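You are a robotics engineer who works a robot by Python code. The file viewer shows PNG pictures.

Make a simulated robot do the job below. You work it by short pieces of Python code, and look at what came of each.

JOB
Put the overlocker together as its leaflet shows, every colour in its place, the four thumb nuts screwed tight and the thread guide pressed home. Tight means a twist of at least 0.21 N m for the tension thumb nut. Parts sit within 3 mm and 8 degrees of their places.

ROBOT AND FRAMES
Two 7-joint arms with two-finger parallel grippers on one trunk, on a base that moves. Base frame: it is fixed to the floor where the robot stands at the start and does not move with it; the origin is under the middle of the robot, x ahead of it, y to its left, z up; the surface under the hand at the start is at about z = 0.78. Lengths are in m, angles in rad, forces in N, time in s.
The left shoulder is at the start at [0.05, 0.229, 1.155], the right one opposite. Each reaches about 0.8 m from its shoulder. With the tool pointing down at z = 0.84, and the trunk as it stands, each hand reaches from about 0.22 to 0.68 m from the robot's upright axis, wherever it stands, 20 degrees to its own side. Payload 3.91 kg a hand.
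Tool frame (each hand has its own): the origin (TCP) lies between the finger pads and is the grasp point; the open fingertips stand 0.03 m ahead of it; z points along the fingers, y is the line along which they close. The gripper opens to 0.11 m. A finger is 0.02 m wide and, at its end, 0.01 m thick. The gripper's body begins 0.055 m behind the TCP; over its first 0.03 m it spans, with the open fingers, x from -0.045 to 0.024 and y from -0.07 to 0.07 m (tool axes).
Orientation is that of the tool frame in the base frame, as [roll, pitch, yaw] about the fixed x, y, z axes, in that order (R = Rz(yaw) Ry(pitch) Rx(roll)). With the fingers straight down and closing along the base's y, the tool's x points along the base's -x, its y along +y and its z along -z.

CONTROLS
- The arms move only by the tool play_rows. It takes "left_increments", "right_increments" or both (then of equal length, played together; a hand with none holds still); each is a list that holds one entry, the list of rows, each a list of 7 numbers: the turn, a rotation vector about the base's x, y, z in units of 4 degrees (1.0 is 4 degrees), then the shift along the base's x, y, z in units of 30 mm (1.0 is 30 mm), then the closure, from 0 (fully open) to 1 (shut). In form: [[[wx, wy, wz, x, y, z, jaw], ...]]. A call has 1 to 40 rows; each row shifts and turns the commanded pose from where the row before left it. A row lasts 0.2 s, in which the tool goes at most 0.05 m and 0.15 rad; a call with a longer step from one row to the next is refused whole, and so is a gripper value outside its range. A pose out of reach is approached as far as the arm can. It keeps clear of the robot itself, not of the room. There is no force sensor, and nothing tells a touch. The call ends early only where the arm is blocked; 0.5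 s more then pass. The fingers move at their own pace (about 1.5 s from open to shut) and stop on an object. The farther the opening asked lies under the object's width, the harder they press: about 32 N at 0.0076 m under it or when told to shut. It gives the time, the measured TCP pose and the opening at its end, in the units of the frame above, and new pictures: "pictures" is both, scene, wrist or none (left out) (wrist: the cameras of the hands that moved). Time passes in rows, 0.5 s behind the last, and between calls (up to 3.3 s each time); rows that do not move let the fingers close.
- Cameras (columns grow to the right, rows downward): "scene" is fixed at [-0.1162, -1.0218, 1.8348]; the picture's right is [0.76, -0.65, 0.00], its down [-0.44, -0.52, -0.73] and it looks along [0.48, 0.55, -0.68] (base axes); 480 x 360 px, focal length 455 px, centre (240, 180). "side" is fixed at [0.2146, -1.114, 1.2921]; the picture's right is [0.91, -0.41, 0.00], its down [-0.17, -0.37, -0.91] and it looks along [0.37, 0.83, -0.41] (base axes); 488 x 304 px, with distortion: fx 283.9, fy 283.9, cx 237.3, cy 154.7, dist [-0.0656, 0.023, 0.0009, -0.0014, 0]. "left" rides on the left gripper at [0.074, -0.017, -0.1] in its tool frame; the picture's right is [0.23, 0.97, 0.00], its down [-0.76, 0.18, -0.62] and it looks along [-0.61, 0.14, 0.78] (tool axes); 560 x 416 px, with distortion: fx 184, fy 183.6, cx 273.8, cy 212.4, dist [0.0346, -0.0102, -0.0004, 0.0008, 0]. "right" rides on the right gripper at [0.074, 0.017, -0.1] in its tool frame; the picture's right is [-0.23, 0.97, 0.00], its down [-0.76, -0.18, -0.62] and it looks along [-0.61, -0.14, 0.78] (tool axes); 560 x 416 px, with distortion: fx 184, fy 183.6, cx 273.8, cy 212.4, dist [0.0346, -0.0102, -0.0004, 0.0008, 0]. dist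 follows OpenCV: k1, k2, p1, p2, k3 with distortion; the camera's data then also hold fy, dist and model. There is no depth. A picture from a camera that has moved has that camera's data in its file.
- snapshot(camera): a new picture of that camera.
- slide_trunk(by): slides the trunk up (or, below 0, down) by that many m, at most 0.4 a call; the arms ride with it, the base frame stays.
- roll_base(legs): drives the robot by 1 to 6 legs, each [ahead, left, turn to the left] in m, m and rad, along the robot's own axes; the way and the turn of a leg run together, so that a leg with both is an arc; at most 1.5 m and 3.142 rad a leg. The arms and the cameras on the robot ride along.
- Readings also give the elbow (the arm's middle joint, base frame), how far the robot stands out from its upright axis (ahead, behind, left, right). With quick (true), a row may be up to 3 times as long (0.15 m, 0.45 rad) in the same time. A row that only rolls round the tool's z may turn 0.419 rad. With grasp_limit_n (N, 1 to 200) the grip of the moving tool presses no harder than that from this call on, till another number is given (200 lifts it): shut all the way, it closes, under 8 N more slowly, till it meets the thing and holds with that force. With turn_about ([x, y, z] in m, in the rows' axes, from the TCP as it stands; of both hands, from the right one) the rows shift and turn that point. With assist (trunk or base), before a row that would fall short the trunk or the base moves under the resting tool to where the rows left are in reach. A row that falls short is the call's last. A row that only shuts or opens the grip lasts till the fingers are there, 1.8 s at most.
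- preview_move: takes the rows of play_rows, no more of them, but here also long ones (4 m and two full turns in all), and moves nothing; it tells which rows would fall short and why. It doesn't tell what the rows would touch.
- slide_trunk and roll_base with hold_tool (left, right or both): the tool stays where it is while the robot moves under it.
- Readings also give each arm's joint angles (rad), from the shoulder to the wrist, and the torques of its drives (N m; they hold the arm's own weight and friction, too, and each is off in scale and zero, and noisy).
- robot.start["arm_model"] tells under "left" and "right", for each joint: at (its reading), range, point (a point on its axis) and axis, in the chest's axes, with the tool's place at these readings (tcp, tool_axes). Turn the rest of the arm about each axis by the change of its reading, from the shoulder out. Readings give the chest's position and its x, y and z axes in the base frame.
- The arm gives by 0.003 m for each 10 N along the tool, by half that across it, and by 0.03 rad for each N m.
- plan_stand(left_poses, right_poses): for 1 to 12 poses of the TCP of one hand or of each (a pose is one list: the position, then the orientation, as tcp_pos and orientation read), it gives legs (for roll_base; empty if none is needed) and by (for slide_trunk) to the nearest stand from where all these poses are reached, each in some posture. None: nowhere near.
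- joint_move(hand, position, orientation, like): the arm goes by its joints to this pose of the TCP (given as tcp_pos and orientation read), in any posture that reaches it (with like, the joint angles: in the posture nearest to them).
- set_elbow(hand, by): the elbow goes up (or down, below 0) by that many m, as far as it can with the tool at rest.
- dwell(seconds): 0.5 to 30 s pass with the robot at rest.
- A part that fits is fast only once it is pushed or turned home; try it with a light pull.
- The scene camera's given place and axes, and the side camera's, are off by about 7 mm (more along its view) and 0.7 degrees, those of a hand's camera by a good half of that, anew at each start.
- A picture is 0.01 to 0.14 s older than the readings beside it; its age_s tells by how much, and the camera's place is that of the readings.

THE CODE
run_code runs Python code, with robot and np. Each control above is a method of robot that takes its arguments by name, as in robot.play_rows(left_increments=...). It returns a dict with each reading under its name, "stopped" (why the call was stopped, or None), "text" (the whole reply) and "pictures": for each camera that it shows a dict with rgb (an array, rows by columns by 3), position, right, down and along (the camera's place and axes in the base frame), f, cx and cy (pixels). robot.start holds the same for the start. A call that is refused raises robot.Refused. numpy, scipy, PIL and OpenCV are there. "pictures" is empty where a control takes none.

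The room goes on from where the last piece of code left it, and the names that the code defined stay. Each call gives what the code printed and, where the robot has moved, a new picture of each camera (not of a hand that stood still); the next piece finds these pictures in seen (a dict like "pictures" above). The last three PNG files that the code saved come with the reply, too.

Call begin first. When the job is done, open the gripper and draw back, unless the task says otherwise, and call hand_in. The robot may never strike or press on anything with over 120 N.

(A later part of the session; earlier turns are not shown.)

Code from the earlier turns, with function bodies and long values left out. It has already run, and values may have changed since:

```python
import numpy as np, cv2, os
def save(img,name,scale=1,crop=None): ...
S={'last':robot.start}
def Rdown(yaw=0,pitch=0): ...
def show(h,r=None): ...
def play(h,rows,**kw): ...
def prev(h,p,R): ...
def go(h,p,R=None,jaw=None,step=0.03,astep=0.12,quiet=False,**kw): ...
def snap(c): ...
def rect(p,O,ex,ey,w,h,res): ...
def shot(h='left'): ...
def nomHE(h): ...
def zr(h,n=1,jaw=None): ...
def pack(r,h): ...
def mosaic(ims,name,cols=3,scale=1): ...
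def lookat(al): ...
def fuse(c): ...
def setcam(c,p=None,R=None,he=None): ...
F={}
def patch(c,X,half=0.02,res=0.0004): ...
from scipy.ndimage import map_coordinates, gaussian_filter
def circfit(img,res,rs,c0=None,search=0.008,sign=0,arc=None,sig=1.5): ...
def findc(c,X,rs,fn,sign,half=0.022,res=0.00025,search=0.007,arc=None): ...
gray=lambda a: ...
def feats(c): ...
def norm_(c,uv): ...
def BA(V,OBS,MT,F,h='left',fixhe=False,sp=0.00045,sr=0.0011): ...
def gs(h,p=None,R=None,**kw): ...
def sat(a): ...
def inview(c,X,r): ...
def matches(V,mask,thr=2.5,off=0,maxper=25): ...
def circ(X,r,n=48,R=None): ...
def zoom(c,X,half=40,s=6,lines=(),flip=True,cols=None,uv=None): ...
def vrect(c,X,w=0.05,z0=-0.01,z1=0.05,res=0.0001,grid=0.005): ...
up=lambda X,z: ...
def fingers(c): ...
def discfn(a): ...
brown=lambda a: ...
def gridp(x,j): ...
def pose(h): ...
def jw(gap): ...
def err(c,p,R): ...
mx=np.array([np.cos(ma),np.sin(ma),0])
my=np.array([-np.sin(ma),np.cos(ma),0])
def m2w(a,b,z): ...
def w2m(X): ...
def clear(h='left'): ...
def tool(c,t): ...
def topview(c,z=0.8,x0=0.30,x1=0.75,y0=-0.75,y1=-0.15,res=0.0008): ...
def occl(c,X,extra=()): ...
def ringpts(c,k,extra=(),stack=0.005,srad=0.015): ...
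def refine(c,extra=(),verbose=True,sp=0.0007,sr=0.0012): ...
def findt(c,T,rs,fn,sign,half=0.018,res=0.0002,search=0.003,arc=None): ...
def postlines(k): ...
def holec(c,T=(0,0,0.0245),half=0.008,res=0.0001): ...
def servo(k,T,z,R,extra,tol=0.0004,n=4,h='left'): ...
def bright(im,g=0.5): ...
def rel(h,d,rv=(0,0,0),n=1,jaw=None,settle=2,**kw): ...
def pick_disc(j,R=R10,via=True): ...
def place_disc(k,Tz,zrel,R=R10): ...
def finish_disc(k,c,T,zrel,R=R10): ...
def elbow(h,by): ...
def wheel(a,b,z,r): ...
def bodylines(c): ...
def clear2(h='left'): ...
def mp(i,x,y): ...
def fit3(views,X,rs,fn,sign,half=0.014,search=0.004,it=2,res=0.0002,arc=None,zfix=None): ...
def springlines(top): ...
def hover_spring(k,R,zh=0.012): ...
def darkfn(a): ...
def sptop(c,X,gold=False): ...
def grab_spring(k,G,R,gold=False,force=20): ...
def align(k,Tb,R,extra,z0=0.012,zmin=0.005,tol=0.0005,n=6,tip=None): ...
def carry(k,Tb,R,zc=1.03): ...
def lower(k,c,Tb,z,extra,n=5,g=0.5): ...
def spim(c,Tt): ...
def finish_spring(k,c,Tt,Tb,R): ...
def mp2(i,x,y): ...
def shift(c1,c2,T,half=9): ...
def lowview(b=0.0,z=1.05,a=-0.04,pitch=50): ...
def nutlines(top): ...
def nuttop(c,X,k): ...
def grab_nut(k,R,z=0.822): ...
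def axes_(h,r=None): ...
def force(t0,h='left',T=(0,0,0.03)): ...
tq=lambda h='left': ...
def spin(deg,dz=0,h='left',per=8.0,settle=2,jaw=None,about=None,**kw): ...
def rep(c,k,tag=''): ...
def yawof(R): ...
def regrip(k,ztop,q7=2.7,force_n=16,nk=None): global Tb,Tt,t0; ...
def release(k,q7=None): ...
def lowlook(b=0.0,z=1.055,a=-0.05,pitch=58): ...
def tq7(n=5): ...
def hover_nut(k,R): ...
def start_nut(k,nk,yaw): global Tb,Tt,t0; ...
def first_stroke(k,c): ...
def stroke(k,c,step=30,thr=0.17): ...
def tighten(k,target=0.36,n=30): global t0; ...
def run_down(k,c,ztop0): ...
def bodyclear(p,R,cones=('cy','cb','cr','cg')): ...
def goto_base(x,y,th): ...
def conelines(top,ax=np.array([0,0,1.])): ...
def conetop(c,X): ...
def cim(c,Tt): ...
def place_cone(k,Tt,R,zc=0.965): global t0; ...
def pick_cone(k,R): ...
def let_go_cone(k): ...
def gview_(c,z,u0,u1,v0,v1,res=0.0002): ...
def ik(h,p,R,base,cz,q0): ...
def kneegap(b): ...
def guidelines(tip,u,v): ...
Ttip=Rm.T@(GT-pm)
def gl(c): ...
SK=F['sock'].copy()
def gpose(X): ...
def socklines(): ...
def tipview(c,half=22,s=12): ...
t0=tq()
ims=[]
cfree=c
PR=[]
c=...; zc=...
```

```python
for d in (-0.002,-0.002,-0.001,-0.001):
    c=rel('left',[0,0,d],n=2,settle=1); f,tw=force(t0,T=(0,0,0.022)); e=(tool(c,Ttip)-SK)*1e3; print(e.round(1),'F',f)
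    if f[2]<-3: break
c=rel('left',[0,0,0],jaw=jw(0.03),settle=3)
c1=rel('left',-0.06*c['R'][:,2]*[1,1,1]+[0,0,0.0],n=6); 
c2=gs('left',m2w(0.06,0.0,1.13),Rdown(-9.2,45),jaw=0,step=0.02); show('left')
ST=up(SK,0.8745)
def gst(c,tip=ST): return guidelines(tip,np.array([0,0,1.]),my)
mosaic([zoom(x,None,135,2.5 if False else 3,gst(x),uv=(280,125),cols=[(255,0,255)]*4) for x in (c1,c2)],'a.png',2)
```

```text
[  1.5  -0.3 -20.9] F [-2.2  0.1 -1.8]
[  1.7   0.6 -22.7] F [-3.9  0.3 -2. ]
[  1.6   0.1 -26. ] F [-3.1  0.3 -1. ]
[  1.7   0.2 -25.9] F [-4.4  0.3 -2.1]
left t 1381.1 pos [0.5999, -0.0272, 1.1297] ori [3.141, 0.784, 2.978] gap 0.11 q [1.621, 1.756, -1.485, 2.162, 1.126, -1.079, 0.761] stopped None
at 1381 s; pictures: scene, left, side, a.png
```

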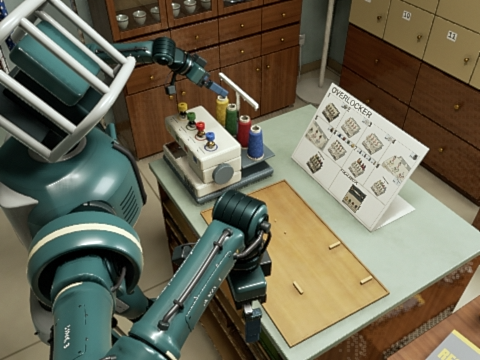

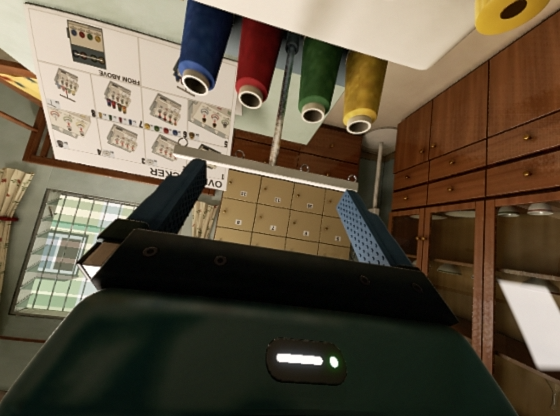

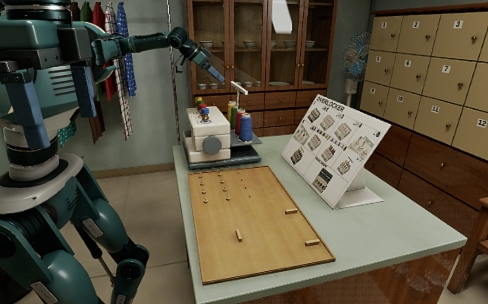

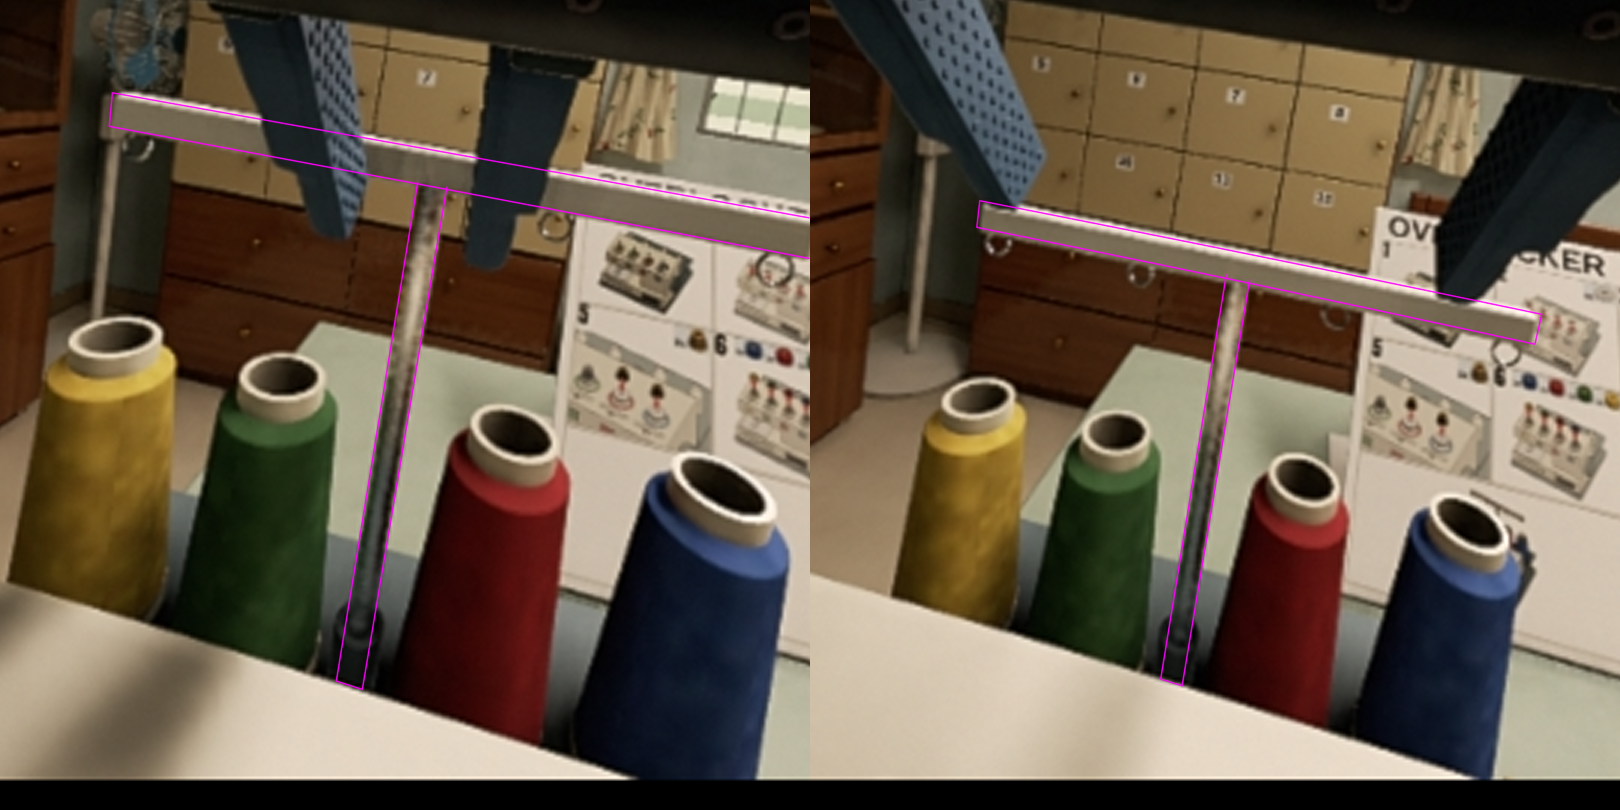

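```python
ref_pose=(c2['p'].copy(),c2['R'].copy()); cref=c2
R81=Rdown(80.8,0)
go('left',m2w(0.06,0.0,1.17),Rdown(-9.2,10),jaw=jw(0.04),quiet=True)
go('left',m2w(0.09,0.0,1.16),R81,astep=0.14,quiet=True)
print(prev('left',up(SK,1.15),R81),prev('left',up(SK,1.09),R81))
c=gs('left',up(SK,1.135),R81,step=0.02); show('left')
def barlines(z=1.0765,w=0.004): 
    P_=np.array([up(SK,z)+a*mx+b*my for a,b in ((-w,-0.116),(w,-0.116),(w,0.116),(-w,0.116),(-w,-0.116))])
    return [np.vstack([np.linspace(P_[i],P_[i+1],15) for i in range(4)])]
save(zoom(c,None,125,3,barlines(),uv=(280,122)),'a.png')
save(rect(c,up(SK,1.0765)+0.02*mx+0.12*my,-my,-mx,0.24,0.04,0.0002),'b.png')
```

```text
every row is in reach every row is in reach
left t 1387.1 pos [0.6952, -0.0426, 1.1349] ori [-3.137, 0.003, -1.731] gap 0.0406 q [1.595, 1.03, -1.307, 1.086, 1.442, -1.822, 1.861] stopped None
at 1387 s; pictures: scene, left, side, a.png, b.png
```

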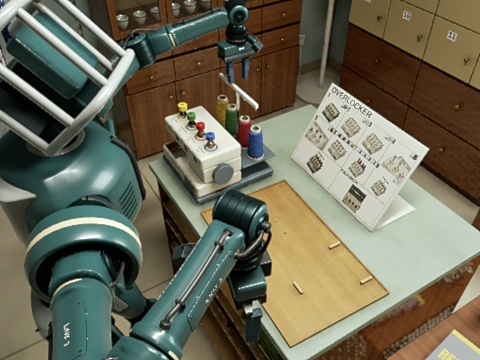

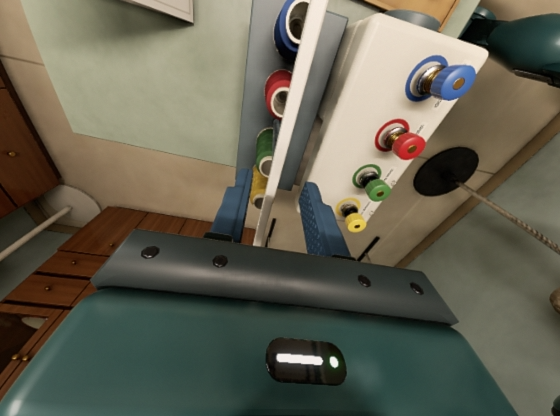

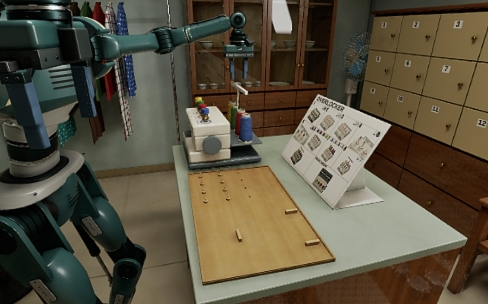

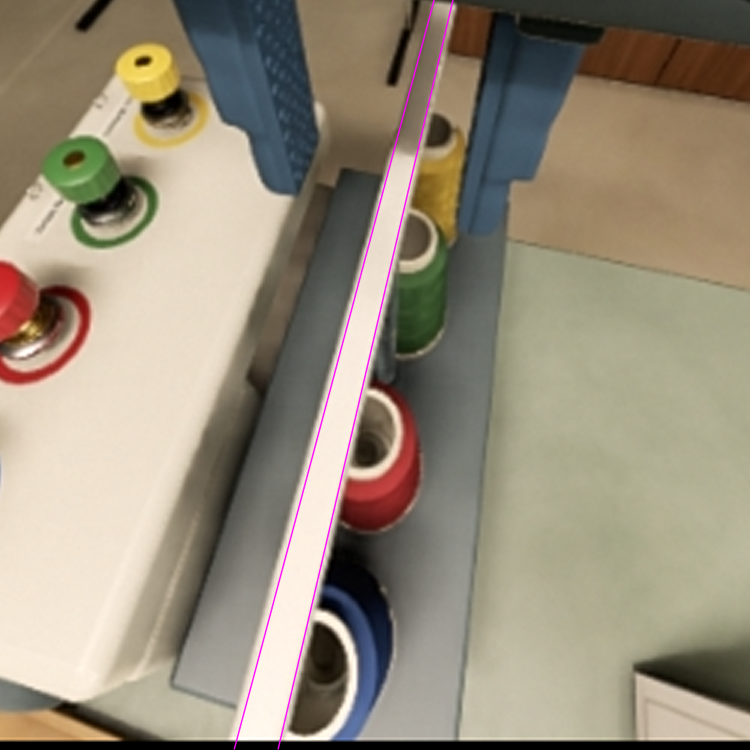

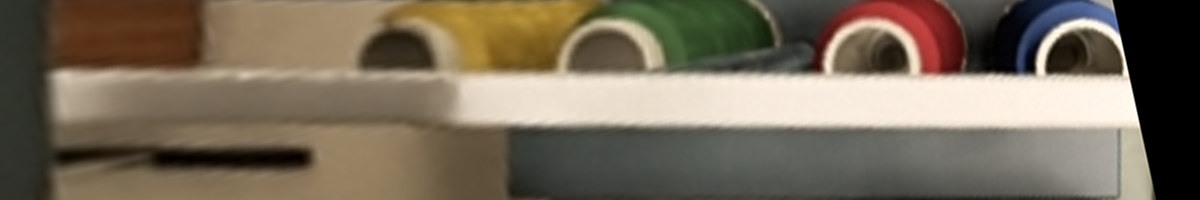

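```python
c=gs('left',up(SK,1.094),R81,jaw=jw(0.026),step=0.01)
for i in range(3):
    e=c['p']-up(SK,1.094)
    if np.hypot(*e[:2])<0.0006: break
    c=rel('left',-0.7*e)
def tqa(n=3):
    v=[tq()]
    for _ in range(n-1): play('left',zr('left',1)); v.append(tq())
    return np.mean(v,0)
t0=tqa(4); print('open',err(c,up(SK,1.094),R81),t0)
r=play('left',zr('left',4,1.0),grasp_limit_n=200,pictures='wrist'); c=fuse(pack(r,'left')); cg=c
def vz(c):
    """hand height from the red cone's top ring as seen by the camera"""
    return None
def log(c,tag):
    f,tw=force(t0); print(tag,((c['p']-up(SK,1.094))*1e3).round(1),'F',f,'gap',c['gap'],S['last']['stopped'] or ''); return f
log(c,'closed'); zc=0
for i in range(4):
    c=rel('left',[0,0,0.001],settle=1); zc+=1; f=log(c,'cmd %+d'%zc)
    if f[2]>3.5: break
mosaic([x['rgb'][:260,60:500] for x in (cg,c)],'a.png',2,1.5)
```

```text
open (array([0.2, 0.5, 0.8]), array([-3.5, -0.7,  0.5])) [10.885  -0.0075  6.065   2.3325  0.07    0.2425  0.0975]
closed [-0.4  0.3  0.8] F [ 2.1 -0.1  0.3] gap 0.0093 
cmd +1 [-0.4  0.3  0.8] F [ 2.5 -0.6 -0.2] gap 0.0093 
cmd +2 [-0.5  0.3  0.8] F [ 2.6 -0.9  2.3] gap 0.0093 
cmd +3 [-0.4  0.3  0.9] F [ 2.8 -0.6  4.1] gap 0.0093
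at 1393 s; pictures: scene, left, side, a.png
```

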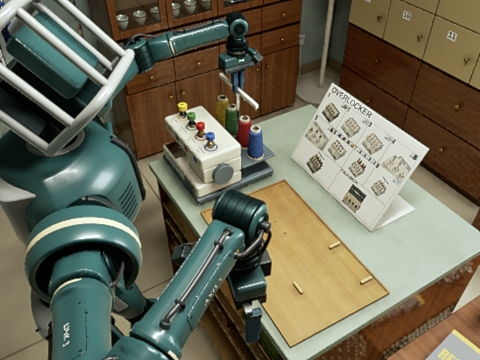

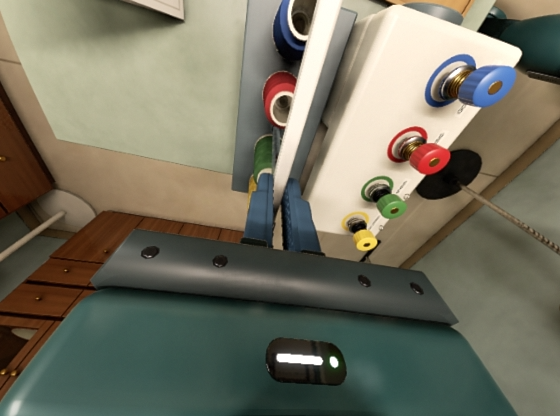

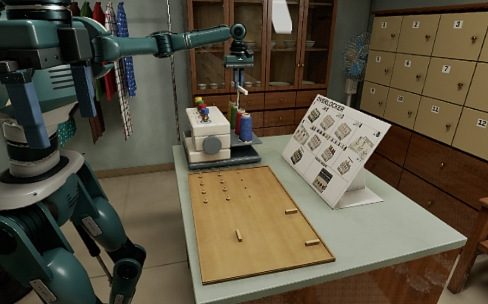

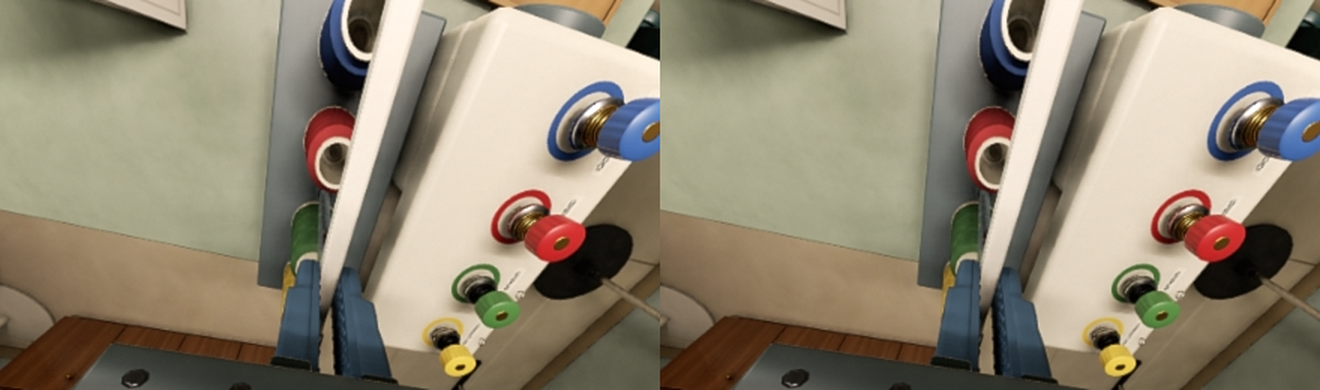

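```python
c=rel('left',[0,0,-0.003],settle=1); zc=0; log(c,'cmd 0'); cz0=c
def barpix(c):
    return None
for i in range(14):
    c=rel('left',[0,0,-0.0015],settle=1); zc-=1.5; f=log(c,'cmd %+.1f'%zc)
    if f[2]<-35 or S['last']['stopped'] or c['p'][2]<1.085: break
mosaic([x['rgb'][:260,60:500] for x in (cz0,c)],'a.png',2,1.5)
```

```text
cmd 0 [-0.4  0.4  0.9] F [ 2.5 -0.9 -1.4] gap 0.0093 
cmd -1.5 [-0.4  0.5  0.7] F [ 2.4 -1.5 -4.1] gap 0.0093 
cmd -3.0 [0.2 0.5 0.7] F [ 0.8 -1.8 -7. ] gap 0.0093 
cmd -4.5 [0.1 0.6 0.7] F [  1.7  -2.3 -10.6] gap 0.0093 
cmd -6.0 [0.  0.5 0.8] F [  1.9  -2.8 -11.7] gap 0.0093 
cmd -7.5 [0.1 0.8 1.2] F [  1.8  -3.6 -14.2] gap 0.0093 
cmd -9.0 [0.  0.9 1.1] F [  2.2  -3.9 -17.4] gap 0.0093 
cmd -10.5 [-0.2  1.3  0.1] F [ -0.1  -3.7 -19. ] gap 0.0093 
cmd -12.0 [-0.2  1.1  0.3] F [  1.   -4.1 -21.9] gap 0.0093 
cmd -13.5 [-0.3  0.8  0.9] F [ -0.2  -4.2 -24. ] gap 0.0093 
cmd -15.0 [-0.7  1.2  1. ] F [ -0.7  -4.5 -27.6] gap 0.0093 
cmd -16.5 [-0.6  1.1  1. ] F [ -0.4  -5.1 -29.1] gap 0.0093 
cmd -18.0 [-0.9  0.9  1. ] F [ -1.5  -6.7 -32.9] gap 0.0093 
cmd -19.5 [-0.6  0.3  0. ] F [ -1.6  -7.  -33.7] gap 0.0091 
cmd -21.0 [-0.6  0.7 -0.7] F [ -1.   -5.1 -34.7] gap 0.0092
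at 1400 s; pictures: scene, right, side, a.png
```

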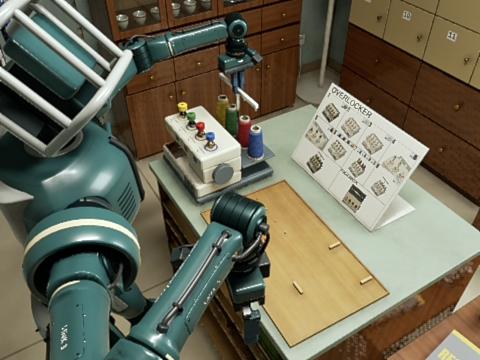

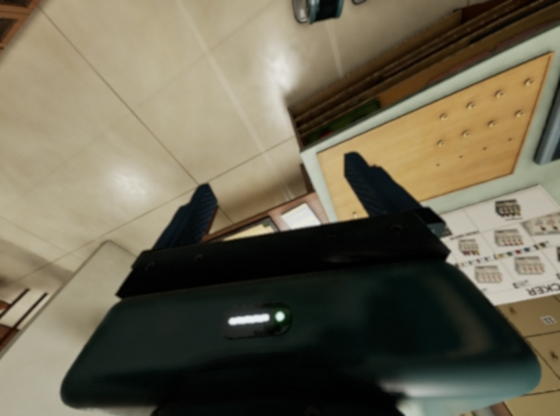

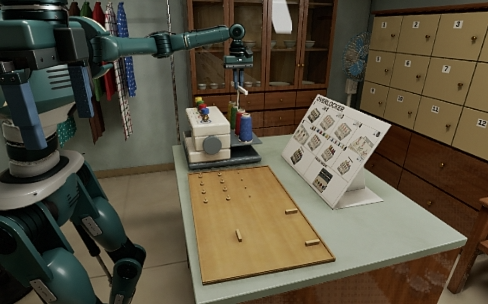

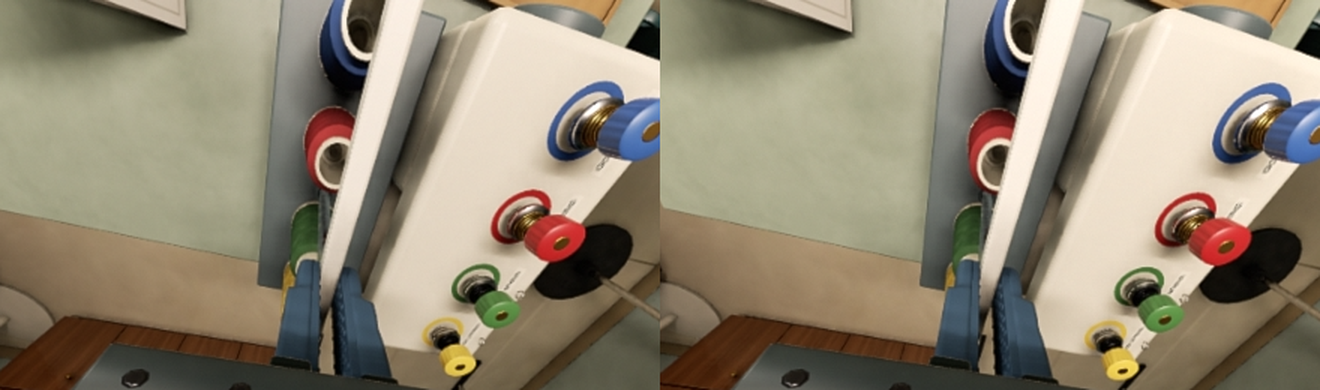

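```python
for d in (0.008,0.006,0.003,0.001,0.001,0.001,0.001,0.001,0.001):
    c=rel('left',[0,0,d],n=2,settle=1); zc+=d*1e3; f=log(c,'cmd %+.1f'%zc)
    if f[2]>3: break
c=rel('left',[0,0,-0.0015],settle=0)
c=rel('left',[0,0,0],jaw=jw(0.04),settle=3)
go('left',up(SK,1.16),R81,step=0.015,quiet=True)
go('left',m2w(0.07,0.0,1.17),Rdown(-9.2,10),astep=0.14,quiet=True)
cnew=gs('left',ref_pose[0],ref_pose[1],jaw=0,step=0.02,settle=3)
def frontview(c,z0=0.96,z1=1.09,res=0.0002): return rect(c,up(SK,z1)+0.125*my,-my,np.array([0,0,-1.]),0.25,z1-z0,res)
def barheight(c):
    im=frontview(c).astype(float); g=gaussian_filter(im[...,2],2); out=[]
    for x0 in (300,520,730,950):
        pr=g[:,x0-20:x0+20].mean(1); d=np.gradient(pr); j=100+np.argmin(d[100:160]); out.append(1.09-j*0.0002)
    tops=[]
    for k in ('pg','pr'):
        W,r,s,v=conetop(c,up(F[k],0.986)); tops.append(((W-up(F[k],0.986))*1e3).round(1)[:2])
    return np.round(out,4),tops
print(barheight(cref),barheight(cnew),sep='\n')
mosaic([frontview(x,0.98,1.09) for x in (cref,cnew)],'a.png',1)
```

```text
cmd -13.0 [-0.2  0.7 -0.7] F [  0.2  -3.5 -21.9] gap 0.0089 
cmd -7.0 [-0.1 -0.1 -0.6] F [ 1.5 -2.5 -9.8] gap 0.0089 
cmd -4.0 [-0.3 -0.2 -0.6] F [ 1.9 -1.5 -4.6] gap 0.0089 
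cmd -3.0 [-0.5  0.3 -0.5] F [ 2.1 -1.3 -2.7] gap 0.0089 
cmd -2.0 [-0.5  0.3 -0.5] F [ 2.1 -1.2 -1.3] gap 0.0089 
cmd -1.0 [-0.5  0.3 -0.5] F [ 2.2 -1.1  0.2] gap 0.0089 
cmd +0.0 [-0.2  0.9 -0.9] F [4.  0.3 2.1] gap 0.0089 
cmd +1.0 [-0.1  1.1 -0.6] F [4.1 0.9 4.1] gap 0.0089 
(array([1.0608, 1.0608, 1.0608, 1.0668]), [array([-2.5, -0.9]), array([-2.1,  1.1])])
(array([1.061 , 1.0608, 1.0608, 1.0668]), [array([-3. , -0.1]), array([-2.5,  1.7])])
at 1414 s; pictures: scene, right, left, side, a.png
```

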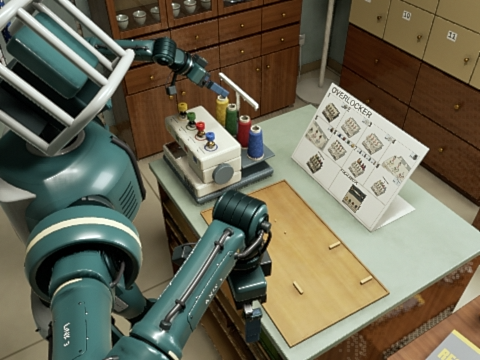

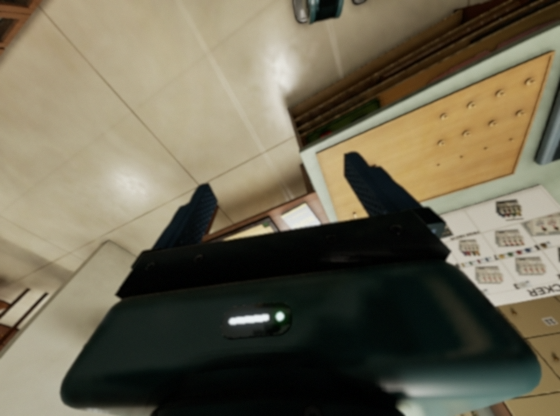

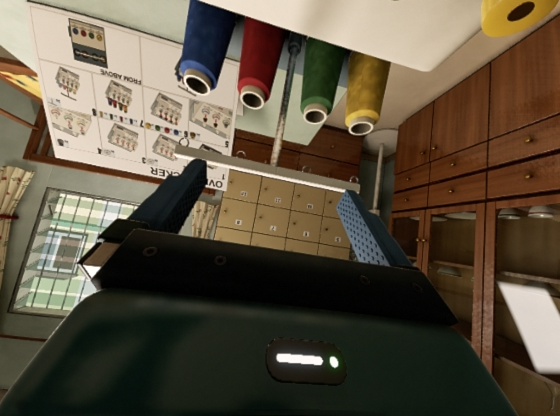

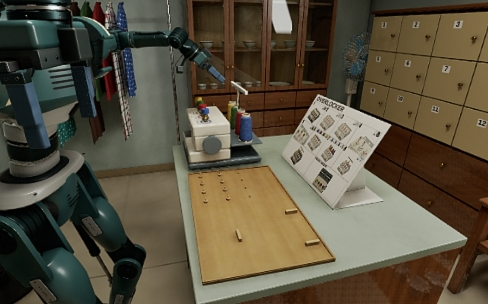

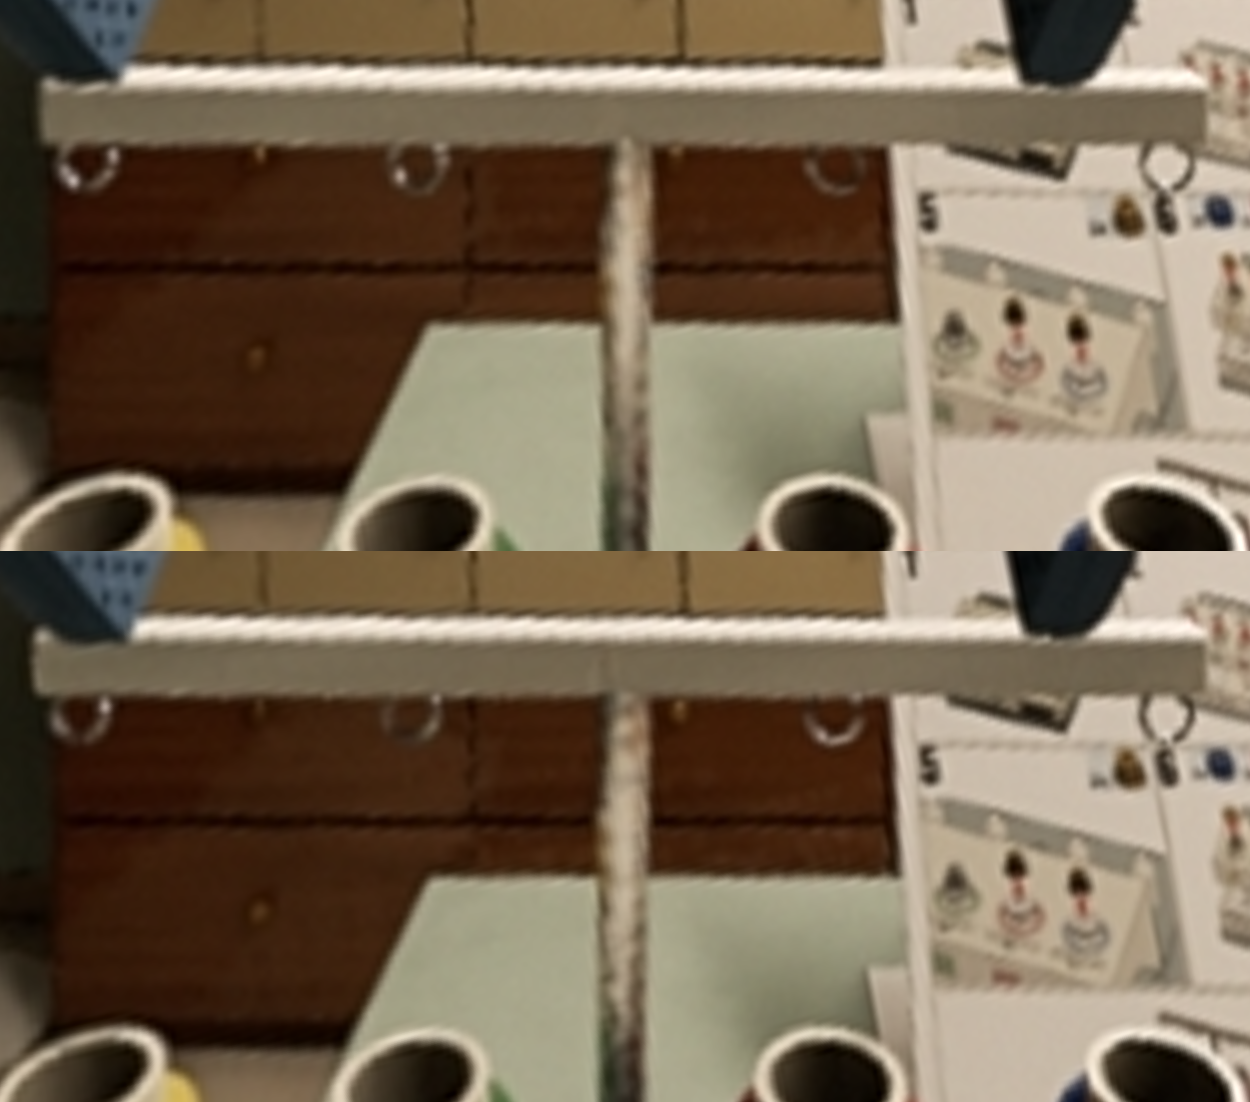

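```python
cf=gs('left',m2w(-0.07,0.0,1.13),Rdown(-9.2,32),jaw=0,step=0.025); cf=refine(cf)
save(cf['rgb'][::-1,::-1],'a.png',3,(90,170,480,416))
go('left',[0.42,-0.25,1.16],Rdown(-20,0),step=0.03)
r=robot.dwell(seconds=2); S['last']=r
s1=snap('side'); s2=snap('scene')
mosaic([cv2.resize(s1['rgb'][70:290,165:400],None,fx=3,fy=3,interpolation=cv2.INTER_CUBIC),cv2.resize(s2['rgb'][60:280,150:385],None,fx=3,fy=3,interpolation=cv2.INTER_CUBIC)],'b.png',2)
print(r['left_finger_gap'],r['right_finger_gap'],r['left_tcp_pos'],r['right_tcp_pos'])
```

```text
few ring points 0
left t 1418.3 pos [0.4183, -0.2497, 1.1601] ori [3.141, -0.006, 2.789] gap 0.1095 q [1.679, 0.918, -1.267, 2.164, 1.857, -1.854, 1.358] stopped None
0.1095 0.1099 [0.4185, -0.2493, 1.16] [0.1511, -0.7032, 1.1992]
at 1420 s; pictures: scene, left, side, a.png, b.png
```

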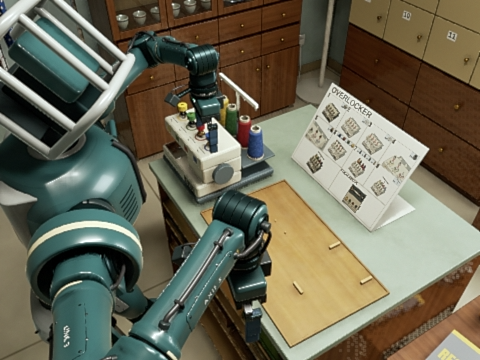

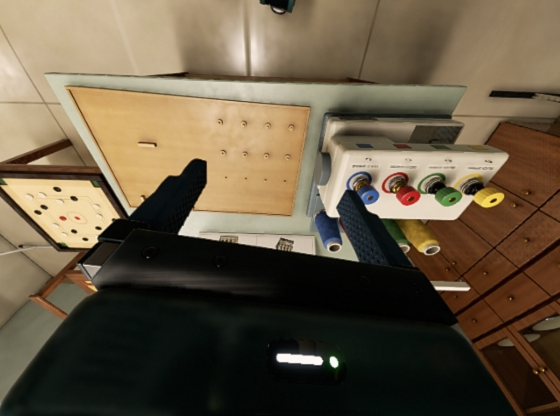

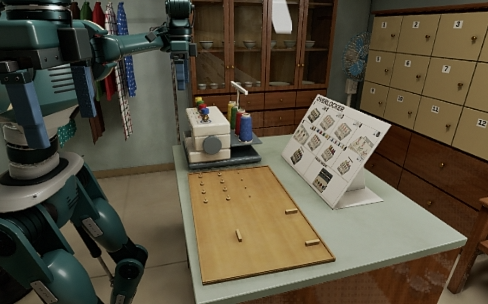

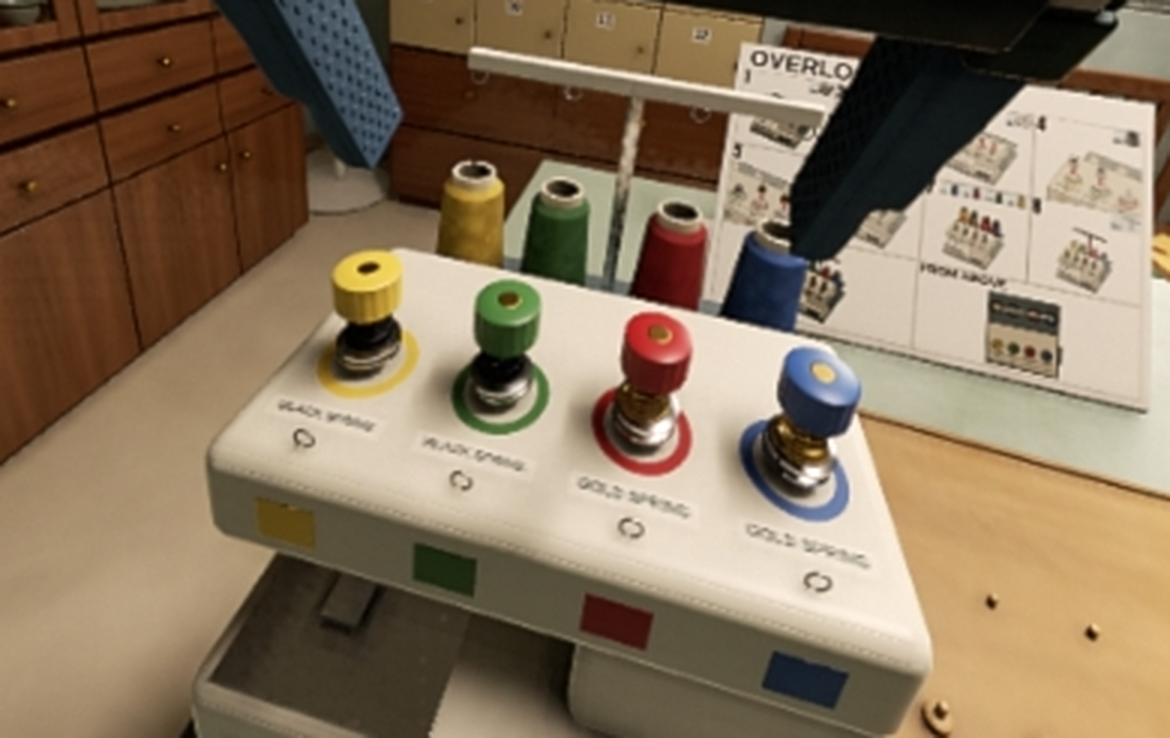

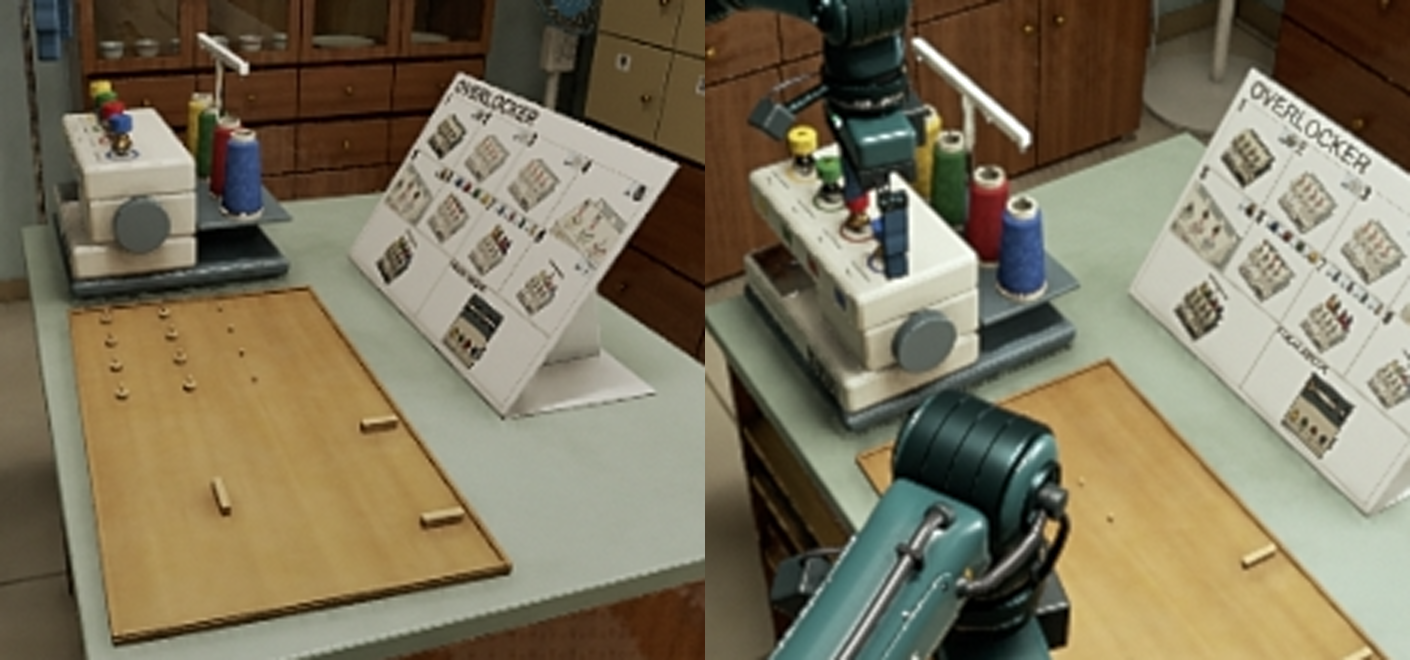

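Request:
hand_in()

```text
Handed in.
```

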